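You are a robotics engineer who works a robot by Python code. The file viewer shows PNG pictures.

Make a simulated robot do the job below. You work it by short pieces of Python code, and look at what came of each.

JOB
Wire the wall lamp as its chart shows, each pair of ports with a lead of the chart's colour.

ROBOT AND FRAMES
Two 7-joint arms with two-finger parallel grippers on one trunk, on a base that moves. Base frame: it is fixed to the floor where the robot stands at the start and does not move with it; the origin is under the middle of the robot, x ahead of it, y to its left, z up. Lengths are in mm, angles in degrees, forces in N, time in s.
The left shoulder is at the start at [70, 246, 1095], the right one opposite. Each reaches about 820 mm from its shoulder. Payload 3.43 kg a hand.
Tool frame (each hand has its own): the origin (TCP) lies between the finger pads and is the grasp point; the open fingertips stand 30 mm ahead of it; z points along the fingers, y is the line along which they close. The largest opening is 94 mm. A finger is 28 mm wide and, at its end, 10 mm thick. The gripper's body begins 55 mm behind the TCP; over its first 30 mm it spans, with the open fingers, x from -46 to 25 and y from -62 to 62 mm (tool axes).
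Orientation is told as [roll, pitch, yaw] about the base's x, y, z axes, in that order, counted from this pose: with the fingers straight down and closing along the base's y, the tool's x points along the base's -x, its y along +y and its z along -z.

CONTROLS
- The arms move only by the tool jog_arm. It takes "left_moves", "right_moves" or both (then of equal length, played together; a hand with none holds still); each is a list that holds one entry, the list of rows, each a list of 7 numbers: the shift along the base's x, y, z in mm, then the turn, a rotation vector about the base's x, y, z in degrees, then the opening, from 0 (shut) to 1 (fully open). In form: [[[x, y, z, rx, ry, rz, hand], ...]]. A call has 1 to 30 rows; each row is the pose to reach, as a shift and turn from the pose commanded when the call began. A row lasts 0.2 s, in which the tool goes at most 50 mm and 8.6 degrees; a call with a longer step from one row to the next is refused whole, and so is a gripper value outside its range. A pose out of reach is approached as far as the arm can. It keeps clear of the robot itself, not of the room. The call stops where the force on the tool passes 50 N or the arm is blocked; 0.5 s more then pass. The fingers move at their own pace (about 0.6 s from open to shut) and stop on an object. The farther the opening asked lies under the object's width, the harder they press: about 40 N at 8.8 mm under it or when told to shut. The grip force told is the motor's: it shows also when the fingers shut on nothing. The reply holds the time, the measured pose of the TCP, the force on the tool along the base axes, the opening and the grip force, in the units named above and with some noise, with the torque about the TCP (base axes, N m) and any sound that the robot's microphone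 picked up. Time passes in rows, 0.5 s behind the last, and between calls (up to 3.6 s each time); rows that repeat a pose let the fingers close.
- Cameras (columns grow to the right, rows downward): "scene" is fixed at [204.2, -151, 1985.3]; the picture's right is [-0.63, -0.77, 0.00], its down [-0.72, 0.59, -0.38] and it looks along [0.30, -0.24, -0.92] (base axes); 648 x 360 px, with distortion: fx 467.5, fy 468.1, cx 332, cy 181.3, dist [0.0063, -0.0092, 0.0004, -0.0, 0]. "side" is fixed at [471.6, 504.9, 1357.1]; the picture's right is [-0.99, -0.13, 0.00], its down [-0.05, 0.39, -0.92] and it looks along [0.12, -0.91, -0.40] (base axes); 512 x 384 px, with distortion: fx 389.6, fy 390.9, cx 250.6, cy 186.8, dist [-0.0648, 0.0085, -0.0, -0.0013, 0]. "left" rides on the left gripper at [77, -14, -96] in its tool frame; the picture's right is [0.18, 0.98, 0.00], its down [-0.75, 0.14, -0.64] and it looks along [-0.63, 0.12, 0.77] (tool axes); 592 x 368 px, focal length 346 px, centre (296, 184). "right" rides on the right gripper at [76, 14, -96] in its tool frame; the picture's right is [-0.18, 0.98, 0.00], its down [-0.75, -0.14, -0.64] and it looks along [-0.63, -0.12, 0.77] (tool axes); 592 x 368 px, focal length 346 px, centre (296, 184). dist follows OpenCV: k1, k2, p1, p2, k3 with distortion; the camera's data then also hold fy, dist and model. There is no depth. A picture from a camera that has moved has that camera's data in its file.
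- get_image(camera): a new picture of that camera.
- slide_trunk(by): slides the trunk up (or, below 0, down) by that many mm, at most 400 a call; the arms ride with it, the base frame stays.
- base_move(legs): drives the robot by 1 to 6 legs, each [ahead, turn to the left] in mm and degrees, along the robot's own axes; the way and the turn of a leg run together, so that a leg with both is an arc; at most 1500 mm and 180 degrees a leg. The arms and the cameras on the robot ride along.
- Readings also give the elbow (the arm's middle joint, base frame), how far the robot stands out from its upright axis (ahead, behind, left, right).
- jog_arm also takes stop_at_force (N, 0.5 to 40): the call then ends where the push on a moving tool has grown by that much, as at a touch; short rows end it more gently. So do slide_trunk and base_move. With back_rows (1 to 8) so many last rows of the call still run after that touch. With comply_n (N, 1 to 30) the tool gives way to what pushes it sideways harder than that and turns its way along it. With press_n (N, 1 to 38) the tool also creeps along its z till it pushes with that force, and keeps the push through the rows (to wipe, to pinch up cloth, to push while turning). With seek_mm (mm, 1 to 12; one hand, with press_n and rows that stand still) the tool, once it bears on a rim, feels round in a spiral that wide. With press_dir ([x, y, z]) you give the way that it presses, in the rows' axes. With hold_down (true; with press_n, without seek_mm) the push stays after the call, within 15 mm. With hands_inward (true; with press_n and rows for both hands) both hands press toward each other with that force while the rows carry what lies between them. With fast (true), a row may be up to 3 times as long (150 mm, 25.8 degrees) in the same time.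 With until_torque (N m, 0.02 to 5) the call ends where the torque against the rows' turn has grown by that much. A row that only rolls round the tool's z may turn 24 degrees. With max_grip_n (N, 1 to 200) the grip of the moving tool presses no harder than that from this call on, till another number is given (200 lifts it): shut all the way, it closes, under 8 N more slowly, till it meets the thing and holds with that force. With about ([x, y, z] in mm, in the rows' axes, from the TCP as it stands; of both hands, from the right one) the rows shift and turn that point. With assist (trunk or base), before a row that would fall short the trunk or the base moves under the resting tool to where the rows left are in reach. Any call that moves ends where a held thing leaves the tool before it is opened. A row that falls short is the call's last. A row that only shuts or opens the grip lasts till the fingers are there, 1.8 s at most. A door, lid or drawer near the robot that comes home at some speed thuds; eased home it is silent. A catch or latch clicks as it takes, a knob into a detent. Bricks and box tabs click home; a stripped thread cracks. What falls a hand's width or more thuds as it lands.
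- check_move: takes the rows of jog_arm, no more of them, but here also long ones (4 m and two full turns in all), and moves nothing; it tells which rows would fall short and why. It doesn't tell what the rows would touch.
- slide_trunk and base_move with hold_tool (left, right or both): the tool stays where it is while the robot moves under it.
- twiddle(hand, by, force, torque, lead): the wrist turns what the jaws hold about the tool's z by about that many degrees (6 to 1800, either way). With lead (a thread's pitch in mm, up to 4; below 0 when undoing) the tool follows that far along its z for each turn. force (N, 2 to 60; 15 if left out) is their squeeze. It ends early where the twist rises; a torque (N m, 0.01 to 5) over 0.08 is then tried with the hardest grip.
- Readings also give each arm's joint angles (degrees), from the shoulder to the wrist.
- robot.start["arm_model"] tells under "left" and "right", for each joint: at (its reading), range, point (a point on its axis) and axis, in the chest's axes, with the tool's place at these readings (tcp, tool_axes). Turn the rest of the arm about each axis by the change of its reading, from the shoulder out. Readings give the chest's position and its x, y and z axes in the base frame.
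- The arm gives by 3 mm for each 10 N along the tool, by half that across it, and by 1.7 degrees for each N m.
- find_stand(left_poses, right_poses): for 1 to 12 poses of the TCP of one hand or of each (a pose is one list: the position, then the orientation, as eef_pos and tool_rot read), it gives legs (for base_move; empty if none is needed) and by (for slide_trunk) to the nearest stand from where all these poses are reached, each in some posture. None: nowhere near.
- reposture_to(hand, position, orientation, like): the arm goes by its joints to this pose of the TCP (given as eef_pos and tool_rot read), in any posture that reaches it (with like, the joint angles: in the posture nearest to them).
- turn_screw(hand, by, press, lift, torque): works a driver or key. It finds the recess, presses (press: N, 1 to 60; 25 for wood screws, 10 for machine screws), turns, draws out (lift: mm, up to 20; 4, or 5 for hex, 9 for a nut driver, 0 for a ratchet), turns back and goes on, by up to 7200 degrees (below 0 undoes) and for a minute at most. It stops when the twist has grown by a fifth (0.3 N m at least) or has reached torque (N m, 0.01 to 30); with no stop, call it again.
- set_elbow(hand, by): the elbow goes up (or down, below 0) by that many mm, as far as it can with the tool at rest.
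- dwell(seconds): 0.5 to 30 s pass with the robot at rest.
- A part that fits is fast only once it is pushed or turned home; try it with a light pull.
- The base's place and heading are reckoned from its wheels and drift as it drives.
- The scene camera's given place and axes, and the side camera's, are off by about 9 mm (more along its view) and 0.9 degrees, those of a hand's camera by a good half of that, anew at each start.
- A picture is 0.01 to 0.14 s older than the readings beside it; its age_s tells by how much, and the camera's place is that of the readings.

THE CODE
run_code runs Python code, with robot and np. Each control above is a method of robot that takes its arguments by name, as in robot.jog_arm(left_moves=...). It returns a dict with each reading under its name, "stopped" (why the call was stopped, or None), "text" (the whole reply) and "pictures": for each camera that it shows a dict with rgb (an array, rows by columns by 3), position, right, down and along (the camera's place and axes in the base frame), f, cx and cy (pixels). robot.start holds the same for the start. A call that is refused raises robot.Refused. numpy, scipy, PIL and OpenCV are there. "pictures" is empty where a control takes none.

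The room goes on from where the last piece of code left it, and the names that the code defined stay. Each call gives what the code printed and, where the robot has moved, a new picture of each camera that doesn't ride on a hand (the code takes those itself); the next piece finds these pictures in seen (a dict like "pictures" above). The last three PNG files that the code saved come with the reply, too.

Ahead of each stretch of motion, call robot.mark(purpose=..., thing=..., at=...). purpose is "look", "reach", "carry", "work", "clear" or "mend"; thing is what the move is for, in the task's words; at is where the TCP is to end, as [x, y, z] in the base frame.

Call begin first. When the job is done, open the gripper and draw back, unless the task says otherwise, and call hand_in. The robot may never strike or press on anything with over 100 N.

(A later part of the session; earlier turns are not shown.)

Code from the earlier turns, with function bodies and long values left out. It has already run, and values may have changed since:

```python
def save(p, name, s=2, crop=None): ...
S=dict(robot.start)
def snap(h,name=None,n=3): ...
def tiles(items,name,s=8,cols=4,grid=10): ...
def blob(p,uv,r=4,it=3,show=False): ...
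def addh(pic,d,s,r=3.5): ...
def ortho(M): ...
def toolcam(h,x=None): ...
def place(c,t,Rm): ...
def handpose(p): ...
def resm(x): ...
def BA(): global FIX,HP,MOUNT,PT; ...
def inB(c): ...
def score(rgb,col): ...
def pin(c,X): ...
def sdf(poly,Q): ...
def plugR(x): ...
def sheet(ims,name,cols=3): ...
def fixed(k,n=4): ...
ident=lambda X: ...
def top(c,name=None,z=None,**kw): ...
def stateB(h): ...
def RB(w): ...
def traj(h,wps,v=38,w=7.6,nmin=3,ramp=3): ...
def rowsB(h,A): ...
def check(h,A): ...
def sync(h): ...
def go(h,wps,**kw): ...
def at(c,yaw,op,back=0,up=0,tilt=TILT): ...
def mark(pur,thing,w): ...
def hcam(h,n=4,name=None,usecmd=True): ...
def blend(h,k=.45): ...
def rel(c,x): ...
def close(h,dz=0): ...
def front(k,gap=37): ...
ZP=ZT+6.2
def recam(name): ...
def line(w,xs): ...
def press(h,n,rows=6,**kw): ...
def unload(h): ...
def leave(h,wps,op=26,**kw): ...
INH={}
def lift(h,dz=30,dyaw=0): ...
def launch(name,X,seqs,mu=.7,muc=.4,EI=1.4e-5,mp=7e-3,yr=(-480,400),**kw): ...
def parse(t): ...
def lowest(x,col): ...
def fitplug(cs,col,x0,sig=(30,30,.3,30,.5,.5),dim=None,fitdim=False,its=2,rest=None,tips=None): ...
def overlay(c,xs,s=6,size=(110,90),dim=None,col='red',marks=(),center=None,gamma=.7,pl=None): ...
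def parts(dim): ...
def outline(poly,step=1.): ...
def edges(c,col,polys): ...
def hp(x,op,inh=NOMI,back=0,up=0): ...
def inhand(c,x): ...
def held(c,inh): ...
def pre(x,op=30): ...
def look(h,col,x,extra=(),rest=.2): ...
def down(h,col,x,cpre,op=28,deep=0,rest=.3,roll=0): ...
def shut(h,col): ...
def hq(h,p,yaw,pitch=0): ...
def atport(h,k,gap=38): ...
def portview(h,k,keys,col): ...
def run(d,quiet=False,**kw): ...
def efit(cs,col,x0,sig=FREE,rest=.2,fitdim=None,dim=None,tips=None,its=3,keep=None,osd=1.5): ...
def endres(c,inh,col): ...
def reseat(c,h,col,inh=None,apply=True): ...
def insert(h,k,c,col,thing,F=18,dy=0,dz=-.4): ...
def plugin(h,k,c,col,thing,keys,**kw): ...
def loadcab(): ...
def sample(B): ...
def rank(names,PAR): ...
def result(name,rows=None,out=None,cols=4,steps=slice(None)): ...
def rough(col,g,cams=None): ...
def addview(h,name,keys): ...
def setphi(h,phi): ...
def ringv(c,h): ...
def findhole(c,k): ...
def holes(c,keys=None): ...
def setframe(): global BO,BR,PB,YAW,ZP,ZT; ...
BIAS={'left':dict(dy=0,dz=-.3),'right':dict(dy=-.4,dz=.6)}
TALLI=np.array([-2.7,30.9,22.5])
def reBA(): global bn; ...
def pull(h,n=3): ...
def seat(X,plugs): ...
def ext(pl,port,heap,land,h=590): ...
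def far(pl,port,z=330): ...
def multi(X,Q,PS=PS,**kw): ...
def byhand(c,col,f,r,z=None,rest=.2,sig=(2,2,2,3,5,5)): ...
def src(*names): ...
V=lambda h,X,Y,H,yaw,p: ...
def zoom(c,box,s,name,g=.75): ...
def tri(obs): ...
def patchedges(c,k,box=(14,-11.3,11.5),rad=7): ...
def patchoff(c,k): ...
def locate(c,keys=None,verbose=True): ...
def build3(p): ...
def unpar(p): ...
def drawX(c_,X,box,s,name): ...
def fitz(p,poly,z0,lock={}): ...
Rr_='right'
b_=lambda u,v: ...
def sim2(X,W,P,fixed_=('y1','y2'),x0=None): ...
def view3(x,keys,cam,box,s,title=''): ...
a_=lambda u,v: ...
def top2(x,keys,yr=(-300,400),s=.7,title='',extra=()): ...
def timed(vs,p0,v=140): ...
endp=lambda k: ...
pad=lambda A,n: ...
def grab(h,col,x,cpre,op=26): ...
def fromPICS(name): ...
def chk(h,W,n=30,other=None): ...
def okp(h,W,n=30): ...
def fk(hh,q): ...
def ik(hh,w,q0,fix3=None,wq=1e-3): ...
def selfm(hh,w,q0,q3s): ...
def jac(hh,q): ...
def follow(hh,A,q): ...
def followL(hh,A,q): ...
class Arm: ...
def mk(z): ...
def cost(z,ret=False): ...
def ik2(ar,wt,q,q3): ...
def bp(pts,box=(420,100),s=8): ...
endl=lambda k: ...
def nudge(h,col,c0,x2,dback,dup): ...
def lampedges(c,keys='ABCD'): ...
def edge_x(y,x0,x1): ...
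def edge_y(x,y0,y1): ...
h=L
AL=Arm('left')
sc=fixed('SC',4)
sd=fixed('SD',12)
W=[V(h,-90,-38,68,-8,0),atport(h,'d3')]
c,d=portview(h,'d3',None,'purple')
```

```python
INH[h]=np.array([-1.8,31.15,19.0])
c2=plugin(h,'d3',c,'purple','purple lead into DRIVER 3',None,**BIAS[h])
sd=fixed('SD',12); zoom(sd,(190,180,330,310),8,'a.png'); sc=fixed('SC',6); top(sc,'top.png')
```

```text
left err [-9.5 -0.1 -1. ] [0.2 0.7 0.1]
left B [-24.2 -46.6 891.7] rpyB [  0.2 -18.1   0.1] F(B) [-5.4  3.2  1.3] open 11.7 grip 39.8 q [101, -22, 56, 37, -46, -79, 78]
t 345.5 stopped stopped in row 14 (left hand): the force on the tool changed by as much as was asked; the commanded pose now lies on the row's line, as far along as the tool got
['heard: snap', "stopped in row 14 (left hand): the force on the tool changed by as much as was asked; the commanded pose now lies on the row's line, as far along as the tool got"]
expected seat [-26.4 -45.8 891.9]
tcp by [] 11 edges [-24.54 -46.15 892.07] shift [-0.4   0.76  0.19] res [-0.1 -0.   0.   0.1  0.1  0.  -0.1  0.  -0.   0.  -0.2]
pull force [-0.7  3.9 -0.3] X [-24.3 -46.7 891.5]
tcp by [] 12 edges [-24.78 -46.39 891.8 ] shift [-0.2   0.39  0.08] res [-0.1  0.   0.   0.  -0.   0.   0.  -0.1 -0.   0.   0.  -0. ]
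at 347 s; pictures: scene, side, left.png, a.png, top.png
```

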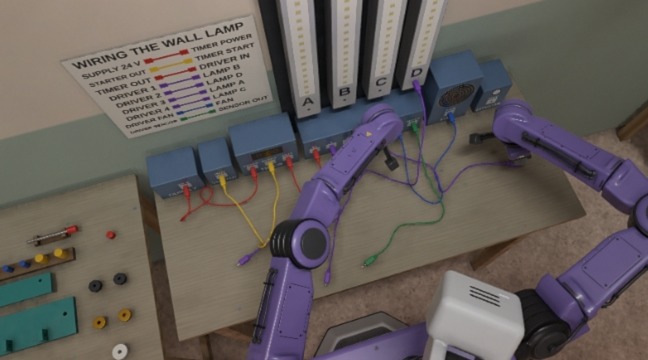

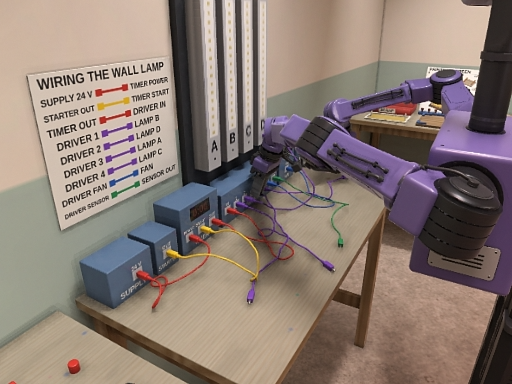

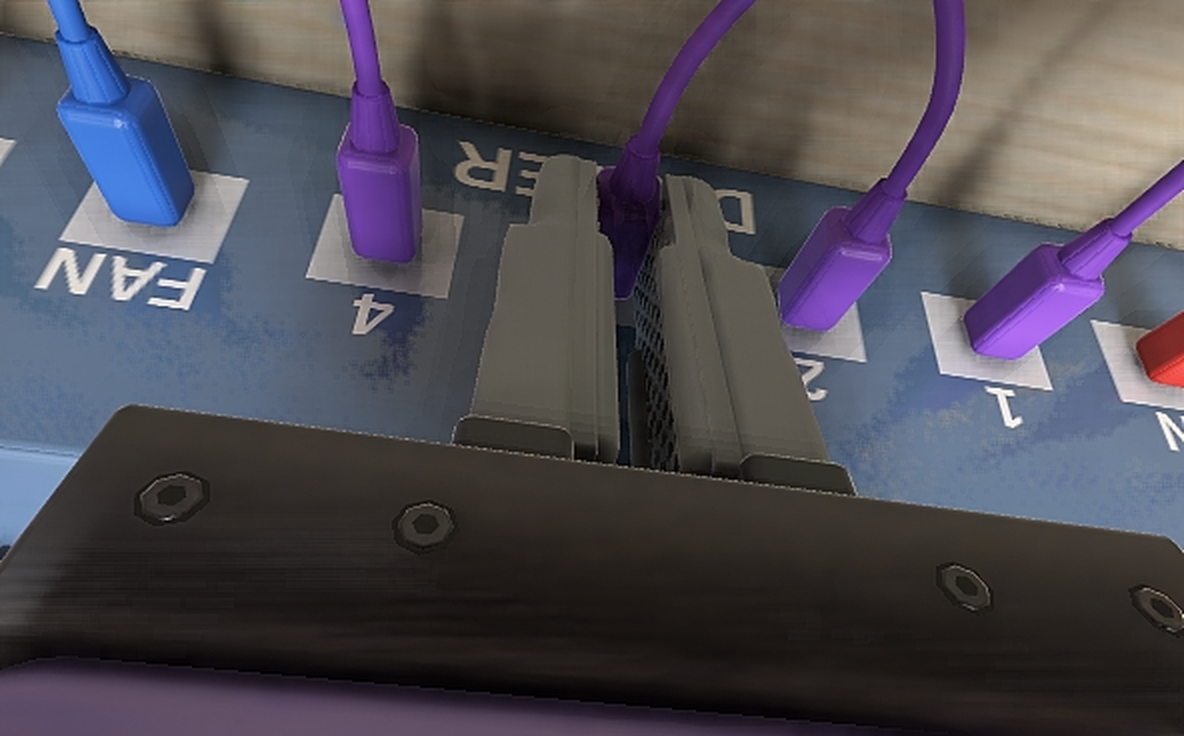

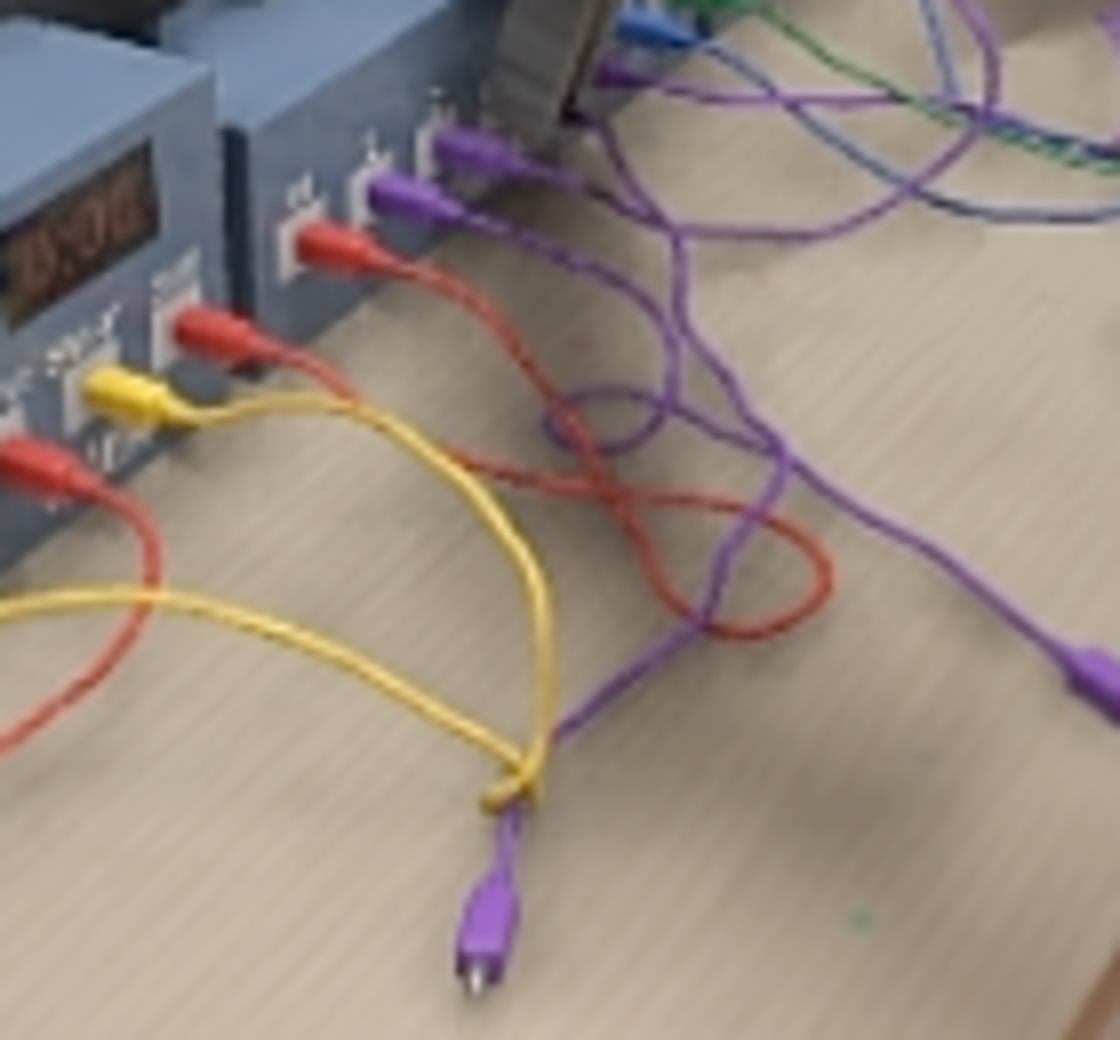

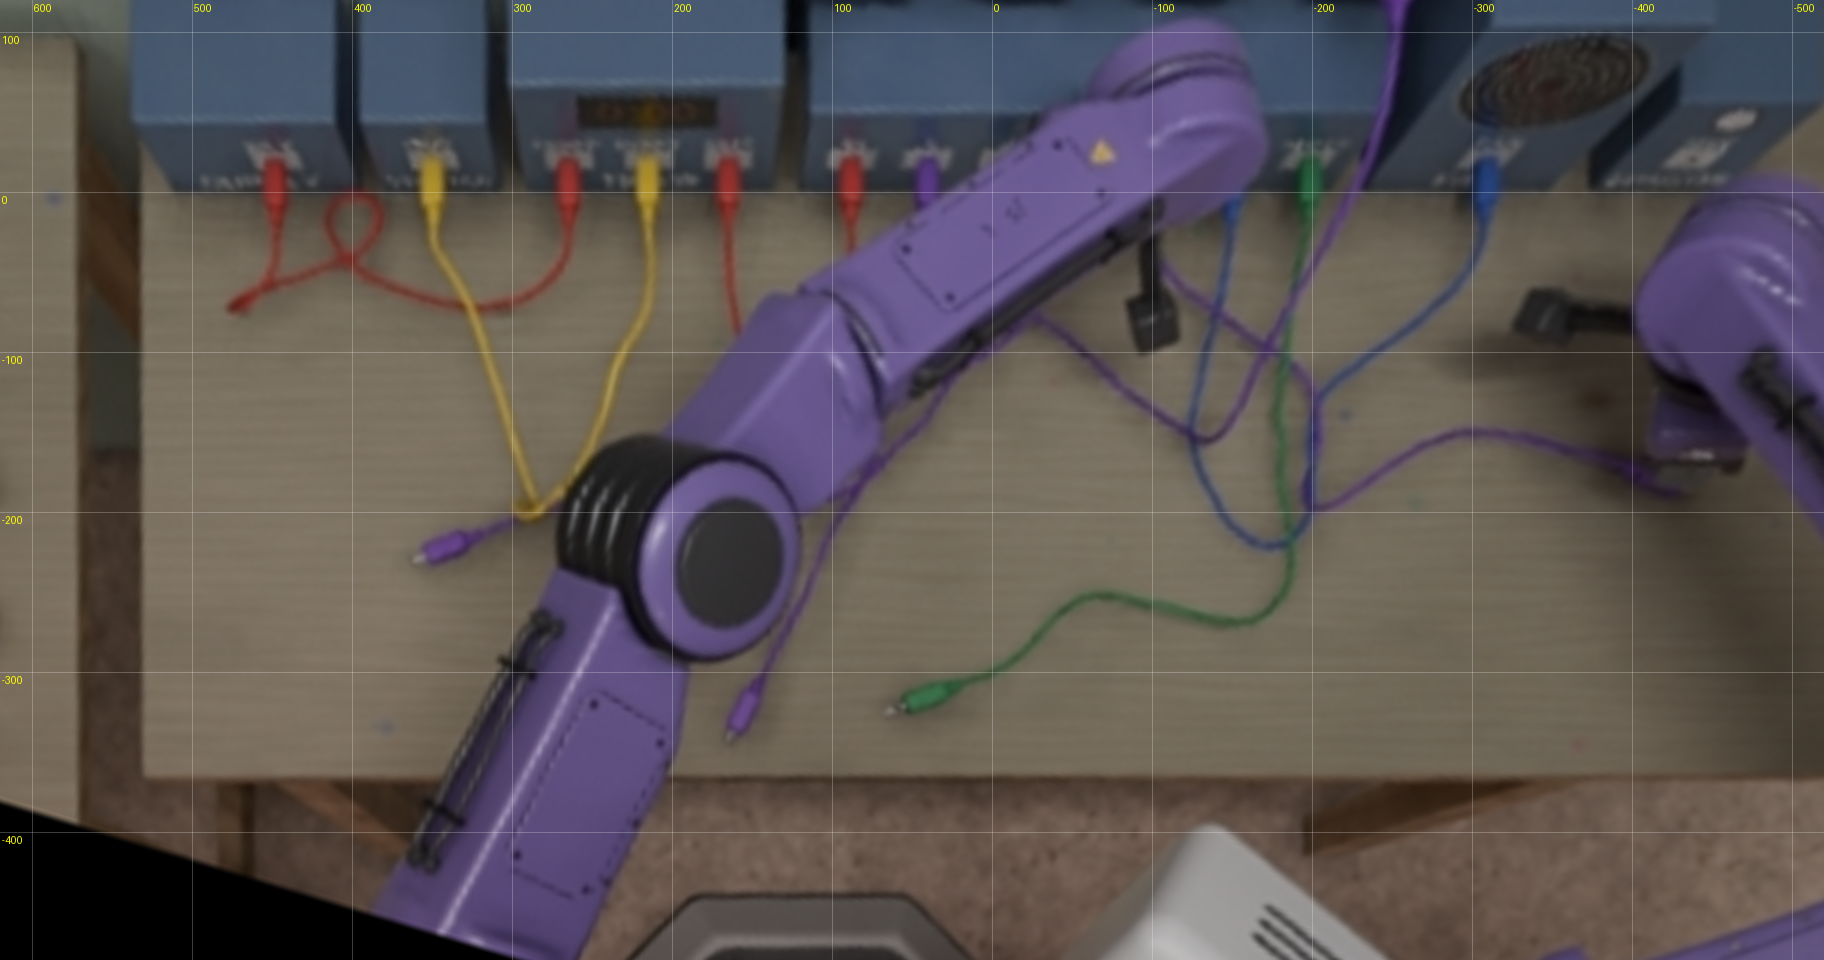

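```python
r=pull(h,3.5)
xq=rough('purple',(-221,342,110),[sc])
NOMI=TALLI
for yaw in (95,xq[3]):
    xg=xq.copy(); xg[3]=yaw
    p=hp(xg,30,NOMI,back=45,up=70); g=hp(xg,26,NOMI)
    w=stateB(h); w1=w+[-22,0,45,0,0,0,26]
    INH_=INH[h]; INH[h]=TALLI
    W=[w1,[-130,20,975,15,20,0,28],[-190,180,965,60,21,0,30],p,g,g+[0,0,30,0,0,0,0],V(h,-190,270,130,60,0),V(h,-130,150,180,15,0),atport(h,'A')]
    INH[h]=INH_
    A=traj(h,W); o=AL.follow(A,S['left_joint angles'])
    print(yaw,okp(h,W)); print(np.c_[A[::3,:4],o[::3]].round().astype(int))
print(AL.lo,AL.hi)
```

```text
pull force [ 3.5  2.5 -0. ] X [-24.5 -46.7 891.4]
rough [-222.35  340.5   824.75  110.67   -0.      0.  ] 0.07
95 ok
[[ -34  -47  903    0  105  -20   56   44  -45  -78   81 -306  204 1147    0]
 [ -96  -19  965    6  123   -9   58   72  -43  -77   99 -321  254 1234    0]
 [-153   65  974   27  138    0   52   97  -40  -74  123 -359  301 1296    0]
 [-179  143  969   49  146    4   44  108  -35  -73  139 -387  327 1323    0]
 [-199  208  959   71  151    6   36  114  -29  -73  153 -406  339 1336    0]
 [-214  264  934   93  152    6   26  117  -25  -71  165 -407  342 1336    0]
 [-221  326  858   95  144    8   16  120  -40  -56  165 -375  356 1311    0]
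 [-212  298  942   80  156   13   24  122  -35  -68  154 -424  376 1342    0]
 [-195  253  979   58  157   16   33  121  -38  -71  140 -431  387 1343    0]
 [-177  203 1007   36  153   18   42  117  -41  -73  124 -421  395 1335    0]
 [-140  142 1027   14  145   17   51  106  -45  -73  104 -387  388 1314    0]
 [ -44   99 1035    2  130    9   56   80  -44  -77   83 -333  347 1266    0]]
110.6699504963692 ok
[[ -34  -47  903    0  105  -20   56   44  -45  -78   81 -306  205 1147    0]
 [ -97  -19  965    6  123   -9   58   72  -43  -77   99 -321  254 1234    0]
 [-155   67  974   27  138    0   52   97  -40  -74  123 -360  302 1297    0]
 [-183  147  969   49  147    5   44  109  -35  -73  140 -390  330 1325    0]
 [-193  203  961   71  151    6   36  112  -28  -74  153 -403  335 1334    0]
 [-196  237  950   93  151    3   29  110  -19  -75  165 -401  328 1333    0]
 [-204  295  911  111  148    5   19  112  -19  -70  172 -388  340 1323    0]
 [-217  326  895  110  148    8   15  117  -25  -65  169 -391  355 1323    0]
 [-210  299  944   88  155   11   23  119  -29  -70  158 -421  366 1342    0]
 [-200  267  969   66  157   14   30  121  -36  -70  145 -431  381 1344    0]
 [-186  223  997   43  155   18   38  119  -41  -72  130 -428  394 1340    0]
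 [-158  165 1021   21  149   18   48  112  -44  -73  112 -403  394 1324    0]
 [ -74  109 1034    4  134   12   55   89  -45  -75   89 -348  362 1282    0]
 [ -14   89 1035    0  125    6   57   70  -43  -78   77 -319  329 1247    0]]
[ -66.  -23. -147.    2. -164. -164. -172.] [170. 147. 147. 144. 164. 164. 172.]
at 348 s; pictures: scene, side
```

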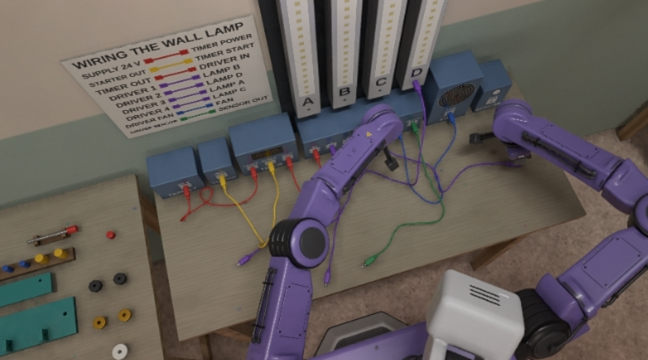

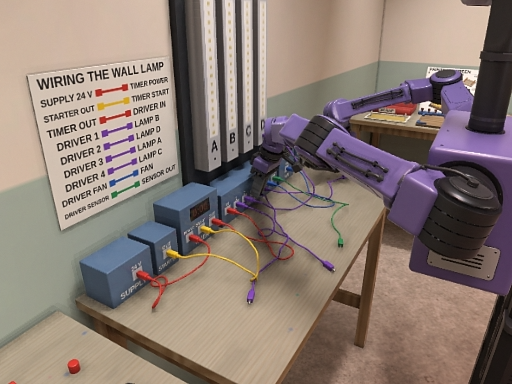

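```python
xg=xq.copy(); xg[3]=106
p=hp(xg,30,NOMI,back=42,up=65)
unload(h); mark('reach','purple lead (DRIVER 3 - LAMP A)',p)
A=leave(h,[[-130,20,975,15,20,0,28],[-190,180,960,60,21,0,30],p]); print(len(A))
r=run({h:A}); blend(h)
cL=hcam(h); save(cL,'left.png',2)
sc=fixed('SC',4); top(sc,'top.png')
```

```text
20
left err [-2.1  0.8  0.2] [-0.2 -0.3 -0.3]
left B [-208.9  287.1  917.5] rpyB [ -0.3 -22.2 105.8] F(B) [0.4 0.2 0.8] open 29.6 grip 0.0 q [152, -3, 16, 114, -13, -64, 160]
t 353.4 stopped None
at 353 s; pictures: scene, side, left.png, top.png
```

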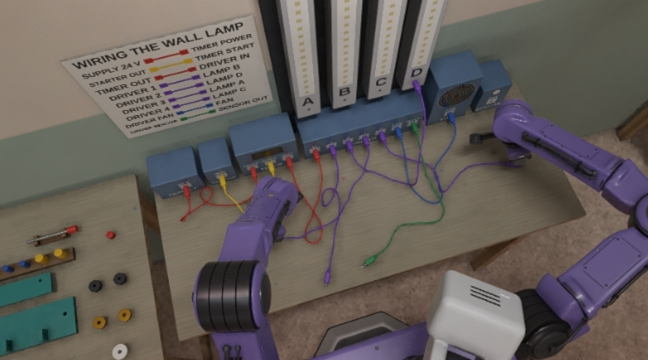

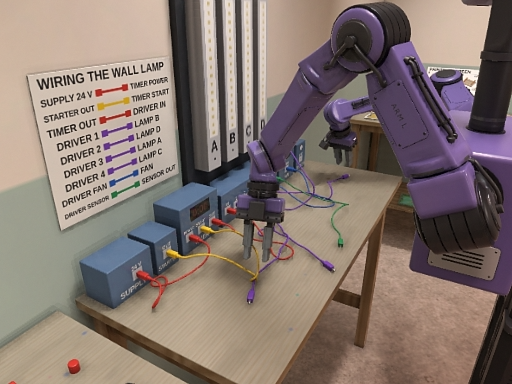

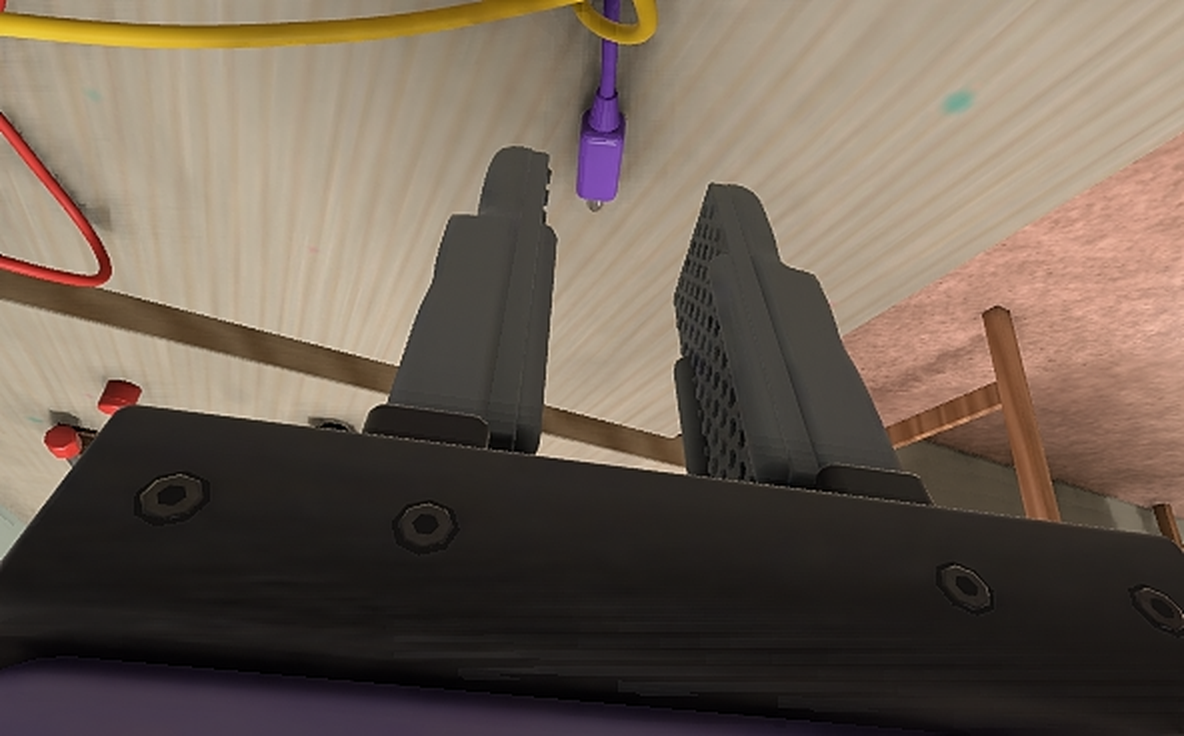

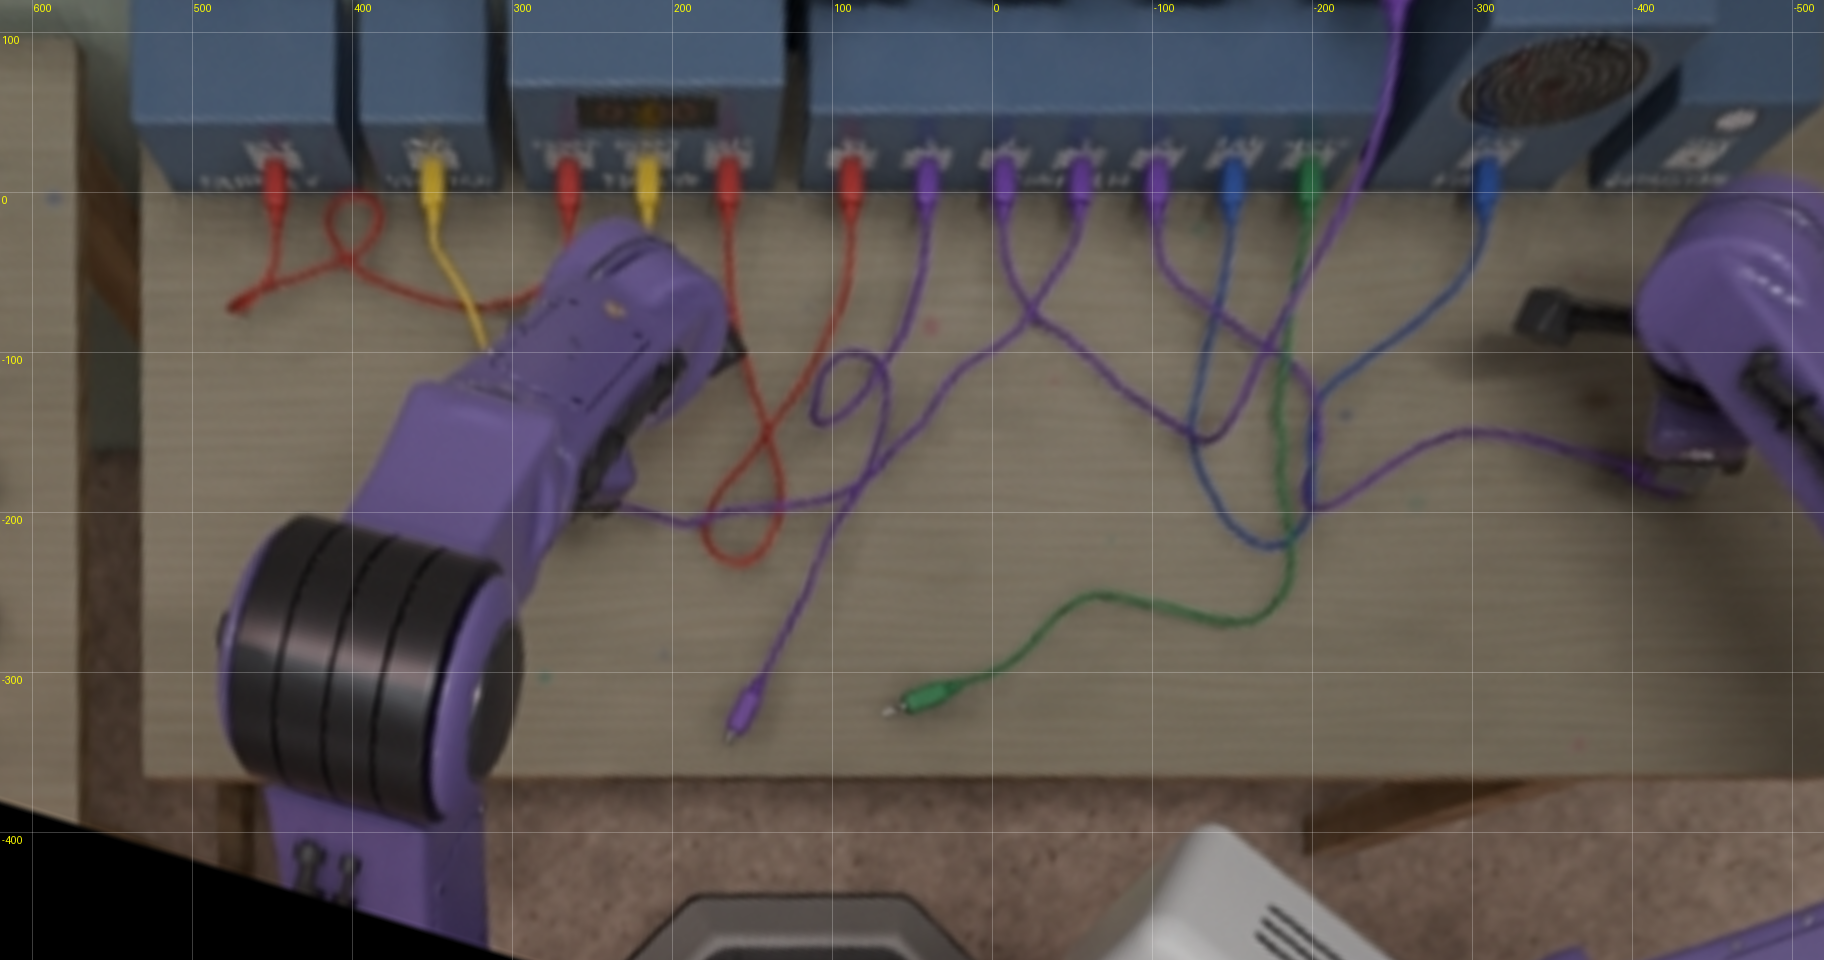

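```python
zoom(cL,(250,0,360,110),8,'a.png')
h=Rr_; NOMI=TALLI
cpre,x=look(h,'purple',[-180,-415,ZP,-110,0,0])
```

```text
plug [-182.84 -417.74  825.22 -112.18   -2.38   -1.52] rms 0.17 sd [0.1  0.28 0.33 0.3  1.54 1.49] n [121, 21]
at 353 s; pictures: a.png, right.png, t.png
```

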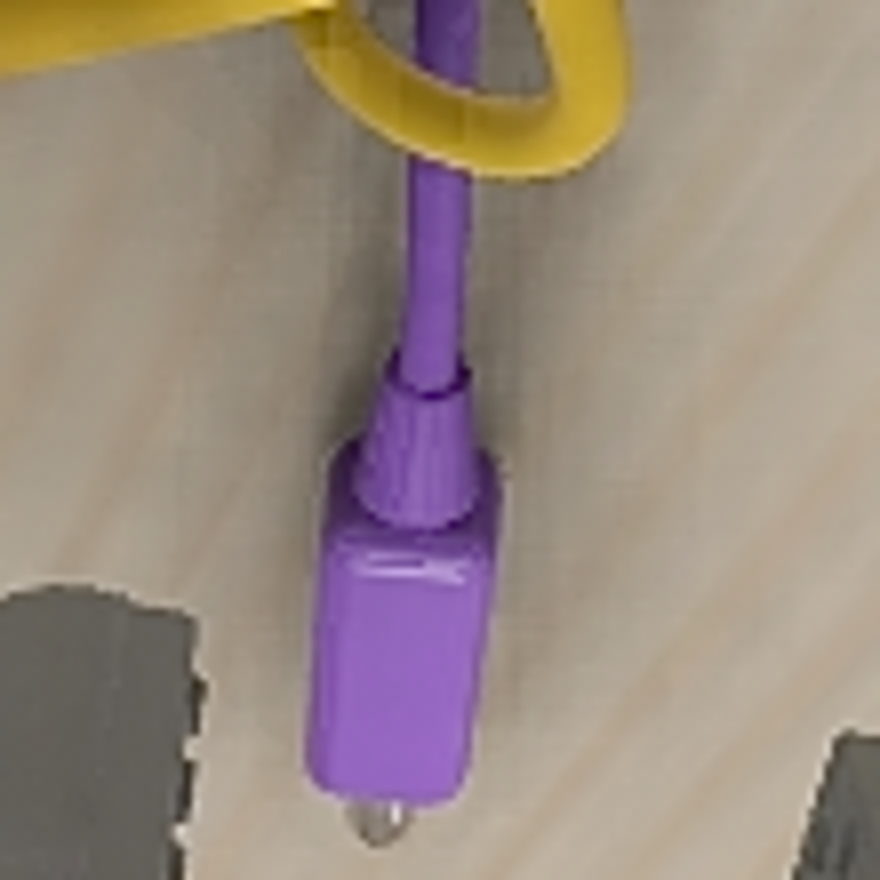

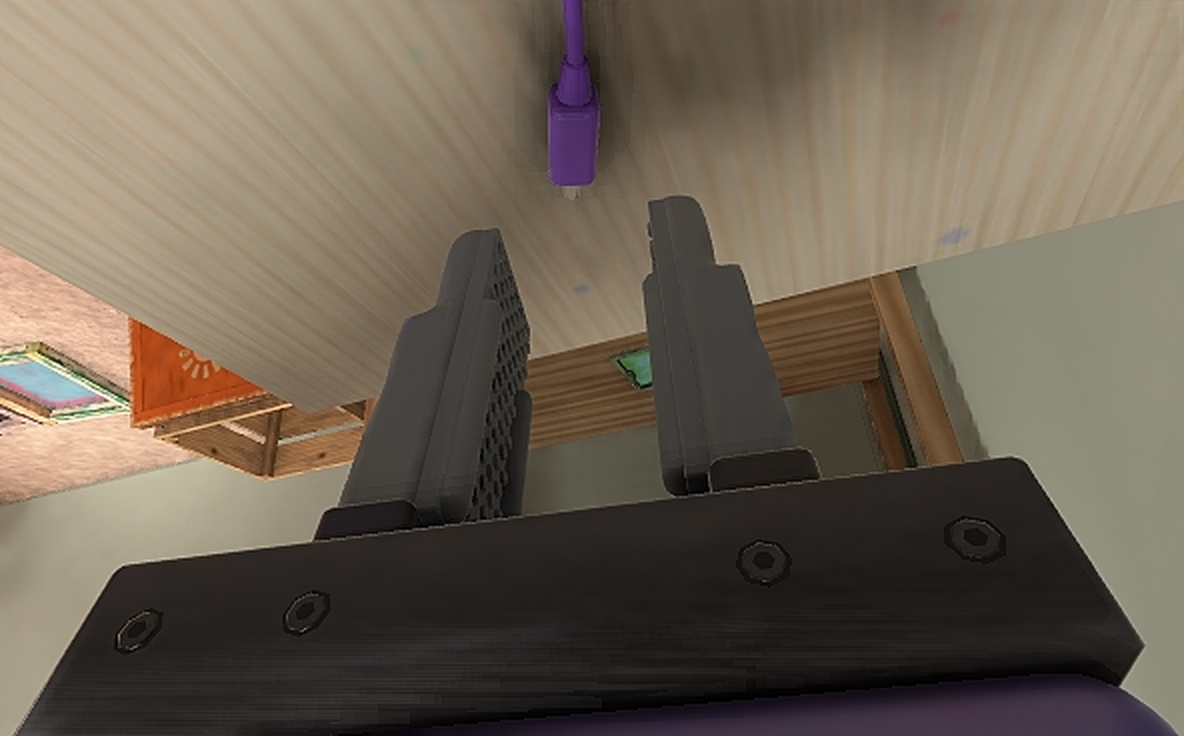

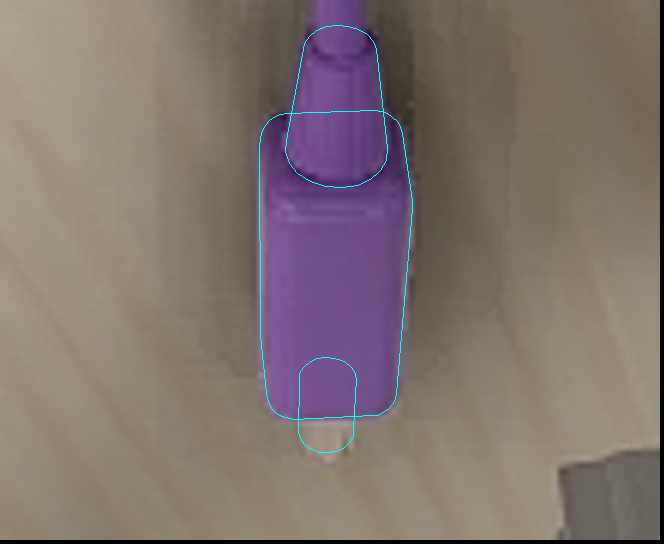

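```python
x[4]=0; x[2]=824.85
g=hp(x,26,NOMI); INH[h]=TALLI.copy()
W=[g+[0,0,22,0,0,0,0],g,g+[0,0,30,0,0,0,0],V(h,-200,-330,120,-65,0),V(h,-180,-200,180,-28,0),V(h,-100,-110,189,-6,0),atport(h,'C')]
s=okp(h,W); print(s)
if s=='ok': c,x2,ok=grab(h,'purple',x,cpre)
```

```text
ok
plug [-181.27 -416.08  825.02 -112.01   -2.22   -1.3 ] rms 0.35 sd [0.24 0.39 0.32 0.15 0.56 0.82] offs [-1.62  3.2 ] | in hand [-0.61 30.47 25.02] side -0.9 skew 0.0 F [-0.1, -0.5, 0.6] None
NOT held
at 355 s; pictures: scene, side, g.png
```

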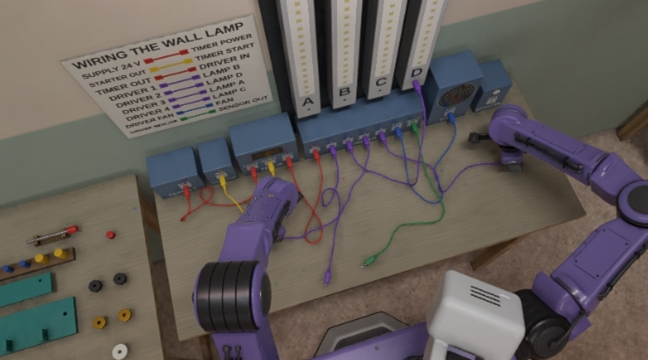

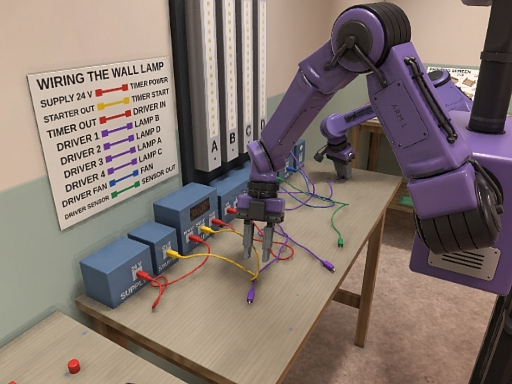

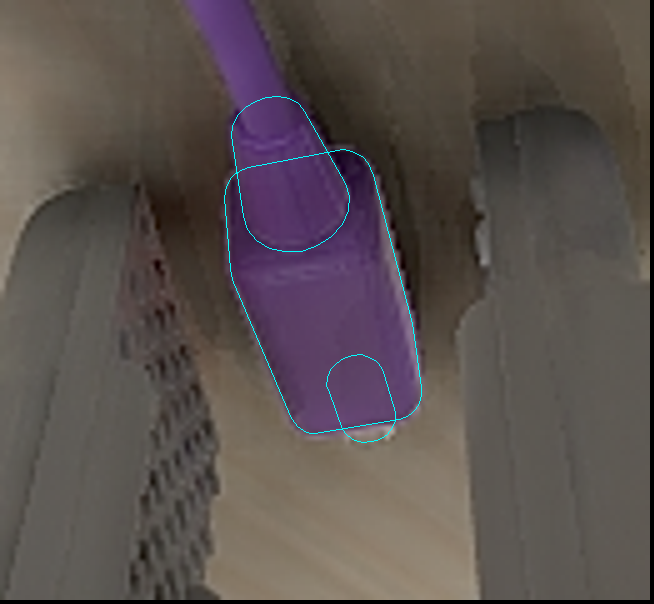

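```python
ok=shut(h,'purple'); print(ok)
c=hcam(h); reseat(c,h,'purple',apply=False); print(INH[h])
```

```text
opening 11.9 40.3
True
end residuals [1.43  nan] (10, 0) -> [-1.13 30.16 24.66]
[-0.61 30.47 25.02]
at 356 s; pictures: scene, side, g.png
```

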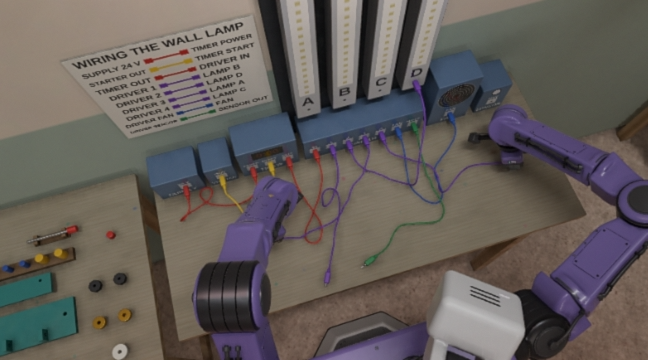

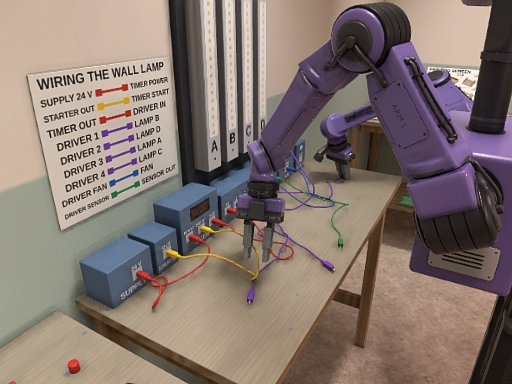

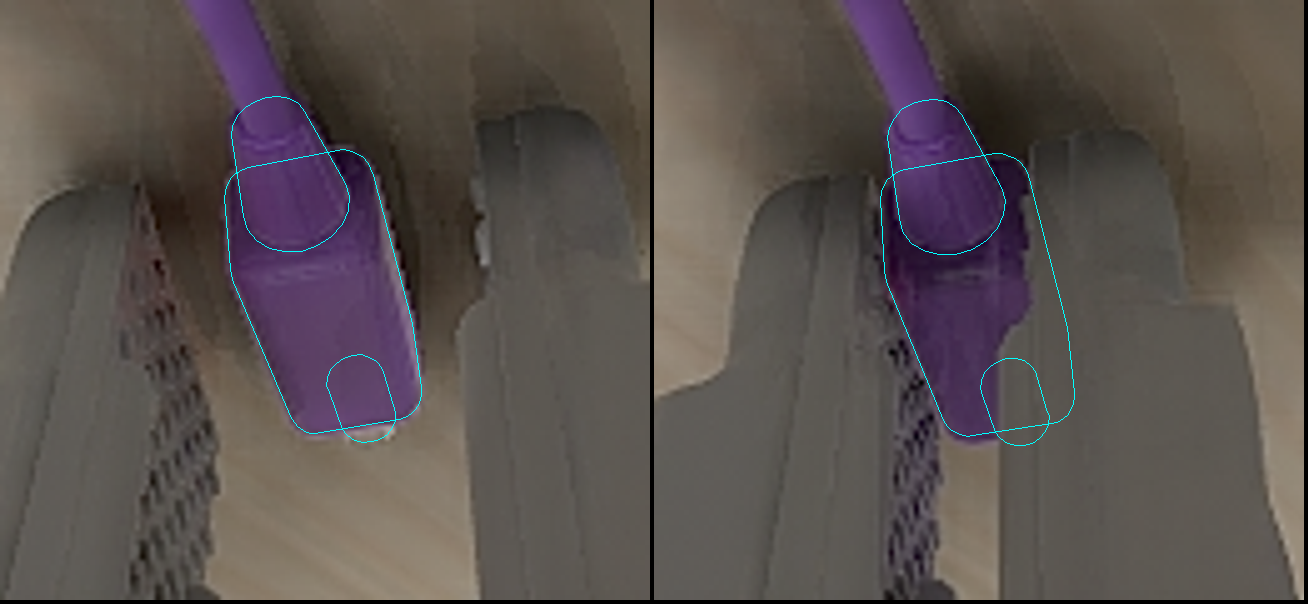

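```python
INH[h]=np.array([-1.0,30.3,24.3])
W=[lift(h,30),V(h,-200,-330,115,-65,0),V(h,-180,-205,175,-28,0),V(h,-105,-115,189,-7,0)]
print(okp(h,W+[atport(h,'C')]))
mark('carry','purple lead (DRIVER 4 - LAMP C)',atport(h,'C'))
r=go(h,W,v=32); blend(h)
sd=fixed('SD',8); zoom(sd,(230,100,380,250),7,'a.png'); sc=fixed('SC',4); top(sc,'top.png'); c=hcam(h); save(c,'right.png',2)
```

```text
ok
right err [-1.9  0.4 -1.1] [0.  0.1 0.5]
right B [-120.2 -113.  1033.8] rpyB [  0.  -24.2  -6.5] F(B) [-0.5  0.3 -0.3] open 11.9 grip 39.9 q [137, 48, 57, 114, -59, -85, 92]
t 360.3 stopped None
at 360 s; pictures: scene, side, a.png, top.png, right.png
```

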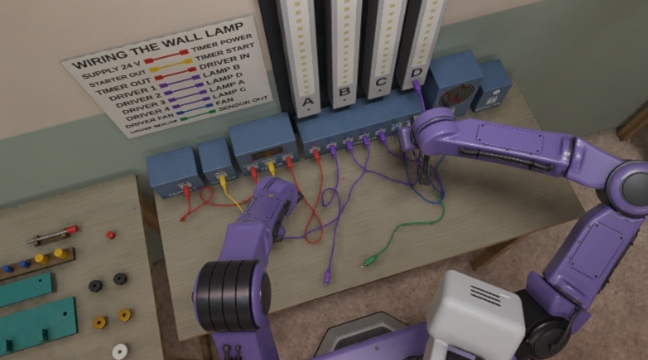

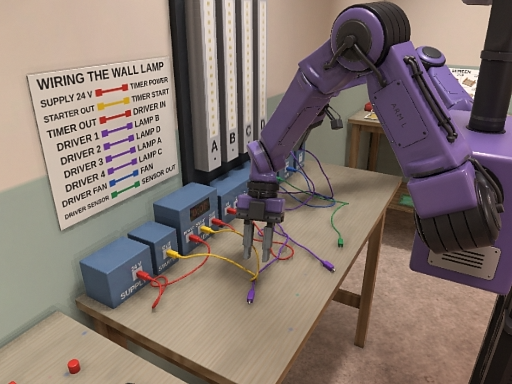

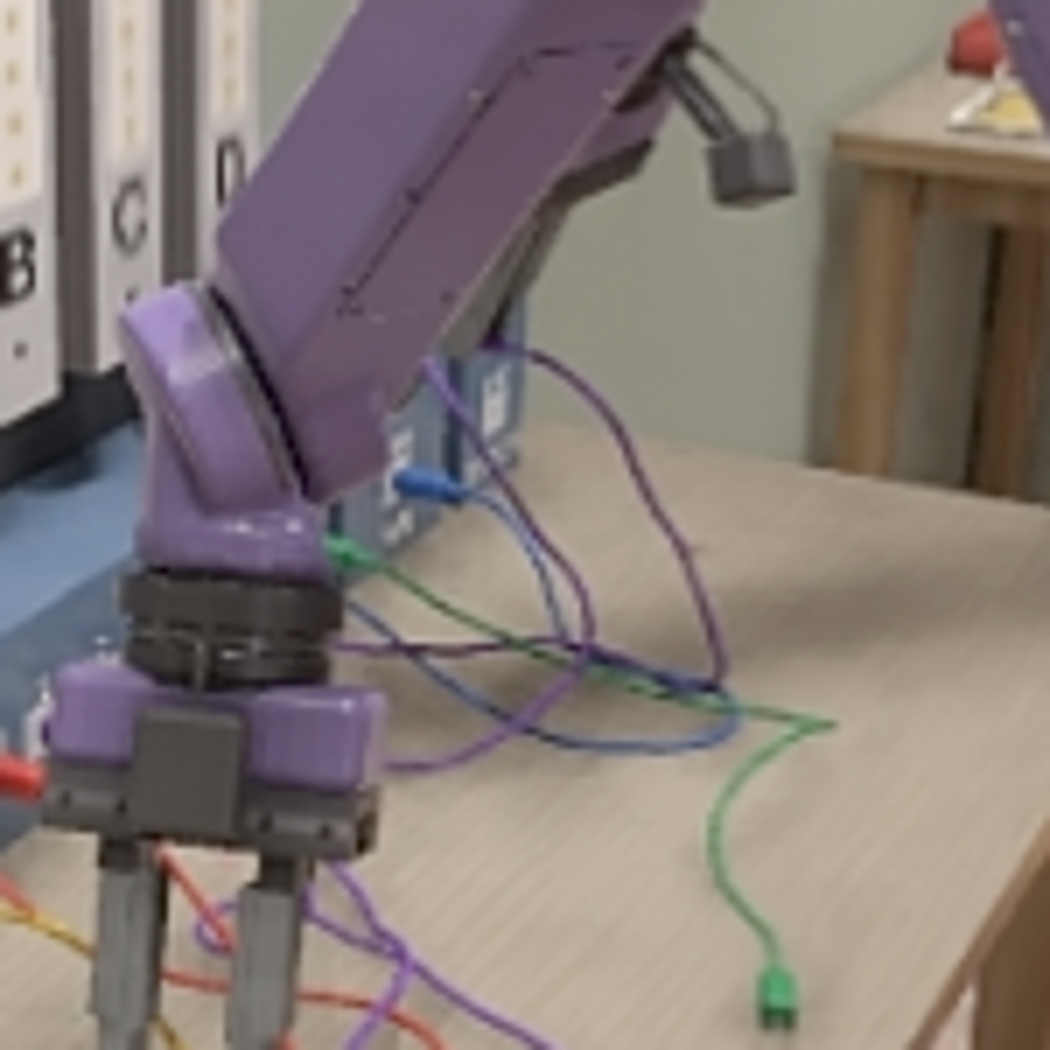

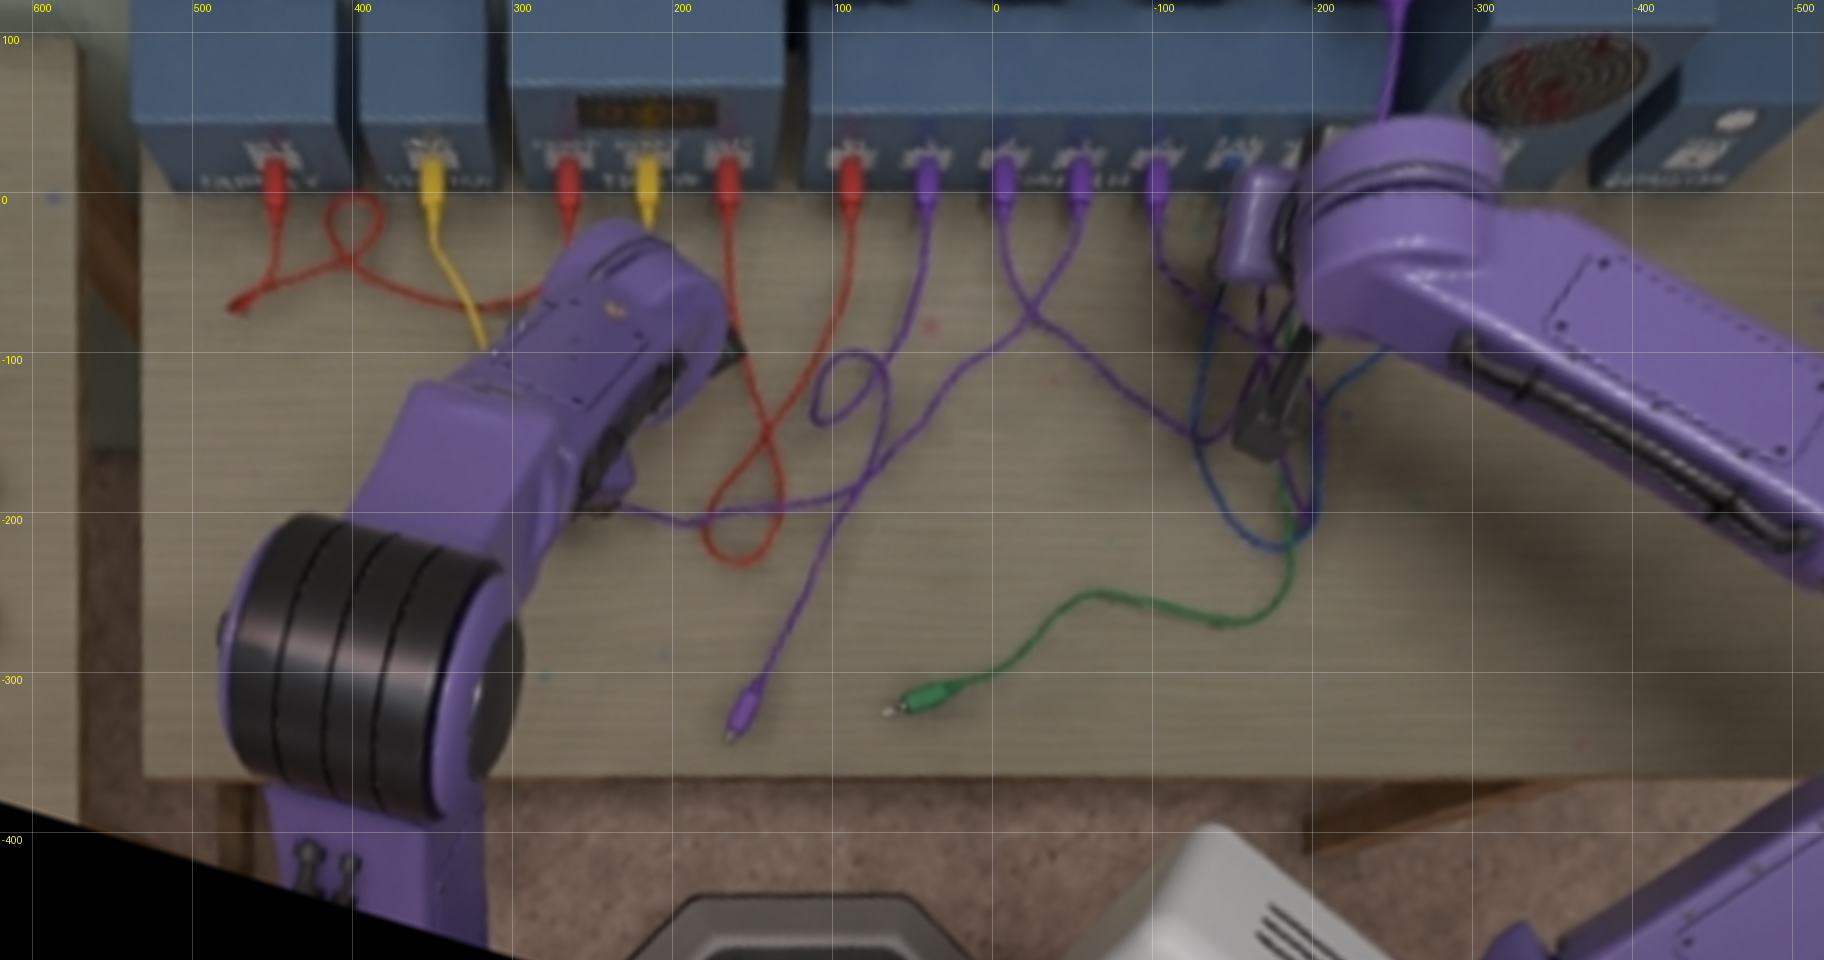

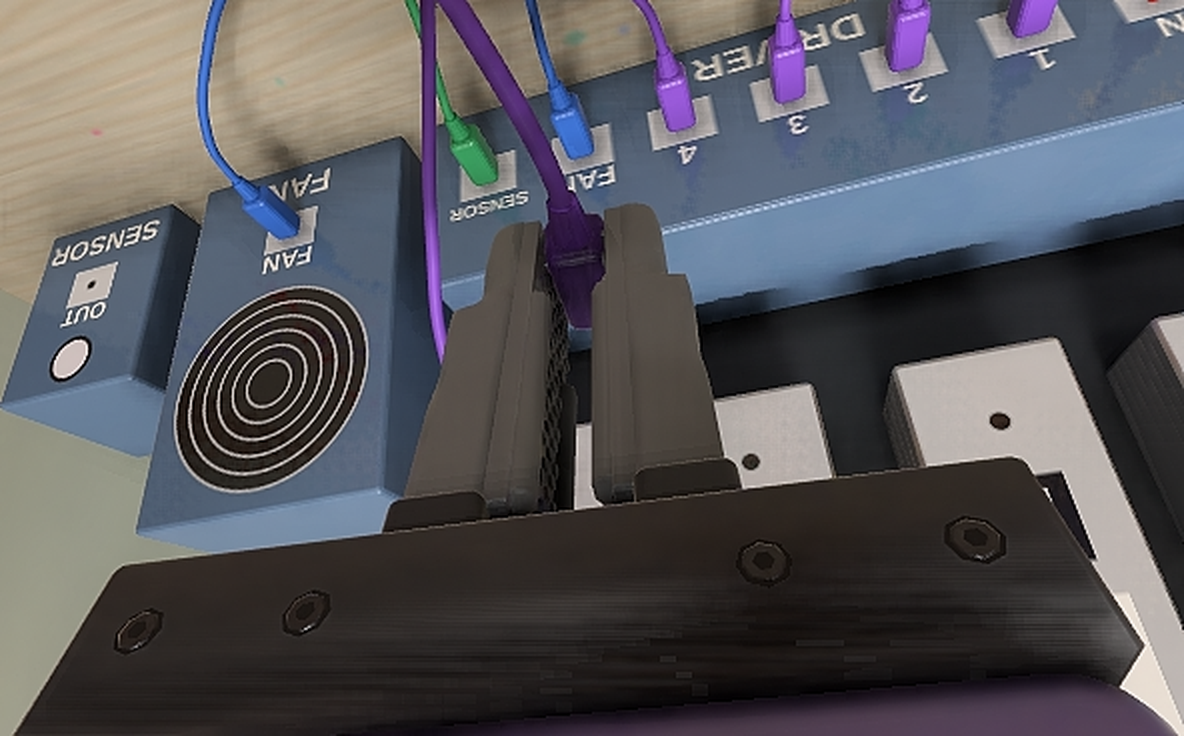

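```python
reseat(c,h,'purple',apply=False)
cC=c; locate(c)
W=[V(h,-45,-95,189,-1,0),atport(h,'C')]
r=go(h,W,v=24); blend(h)
c=hcam(h); reseat(c,h,'purple',apply=False)
c,d=portview(h,'C',None,'purple')
sd=fixed('SD',8); zoom(sd,(230,100,380,250),7,'a.png')
```

```text
end residuals [-0.19  0.61] (10, 6) -> [-0.83 30.41 23.75]
tcp by ['sensor', 'B', 'C'] 0 edges [-121.59 -112.95 1033.1 ] shift [-0.85  0.16 -0.71] res [-0.1 -0.1 -0.1  0.1  0.1 -0. ]
right err [-0.6 -0.4 -0.7] [ 0.5 -0.   0.2]
right B [ -13.8  -91.2 1034.3] rpyB [  0.6 -24.3  -0. ] F(B) [-0.2 -1.4 -0.6] open 11.7 grip 39.9 q [124, 35, 62, 88, -58, -80, 72]
t 362.1 stopped None
end residuals [0.04 1.67] (10, 5) -> [-0.67 30.5  21.99]
tcp by ['B'] 0 edges [ -14.52  -90.72 1033.52] shift [-0.52  0.48 -0.6 ] res [ 0. -0.]
plug [  -1.16  -90.41 1006.31    0.22   -0.04    0.56] tip-hole [-16.28   0.48  -1.48]
at 362 s; pictures: scene, side, right.png, t.png, a.png
```

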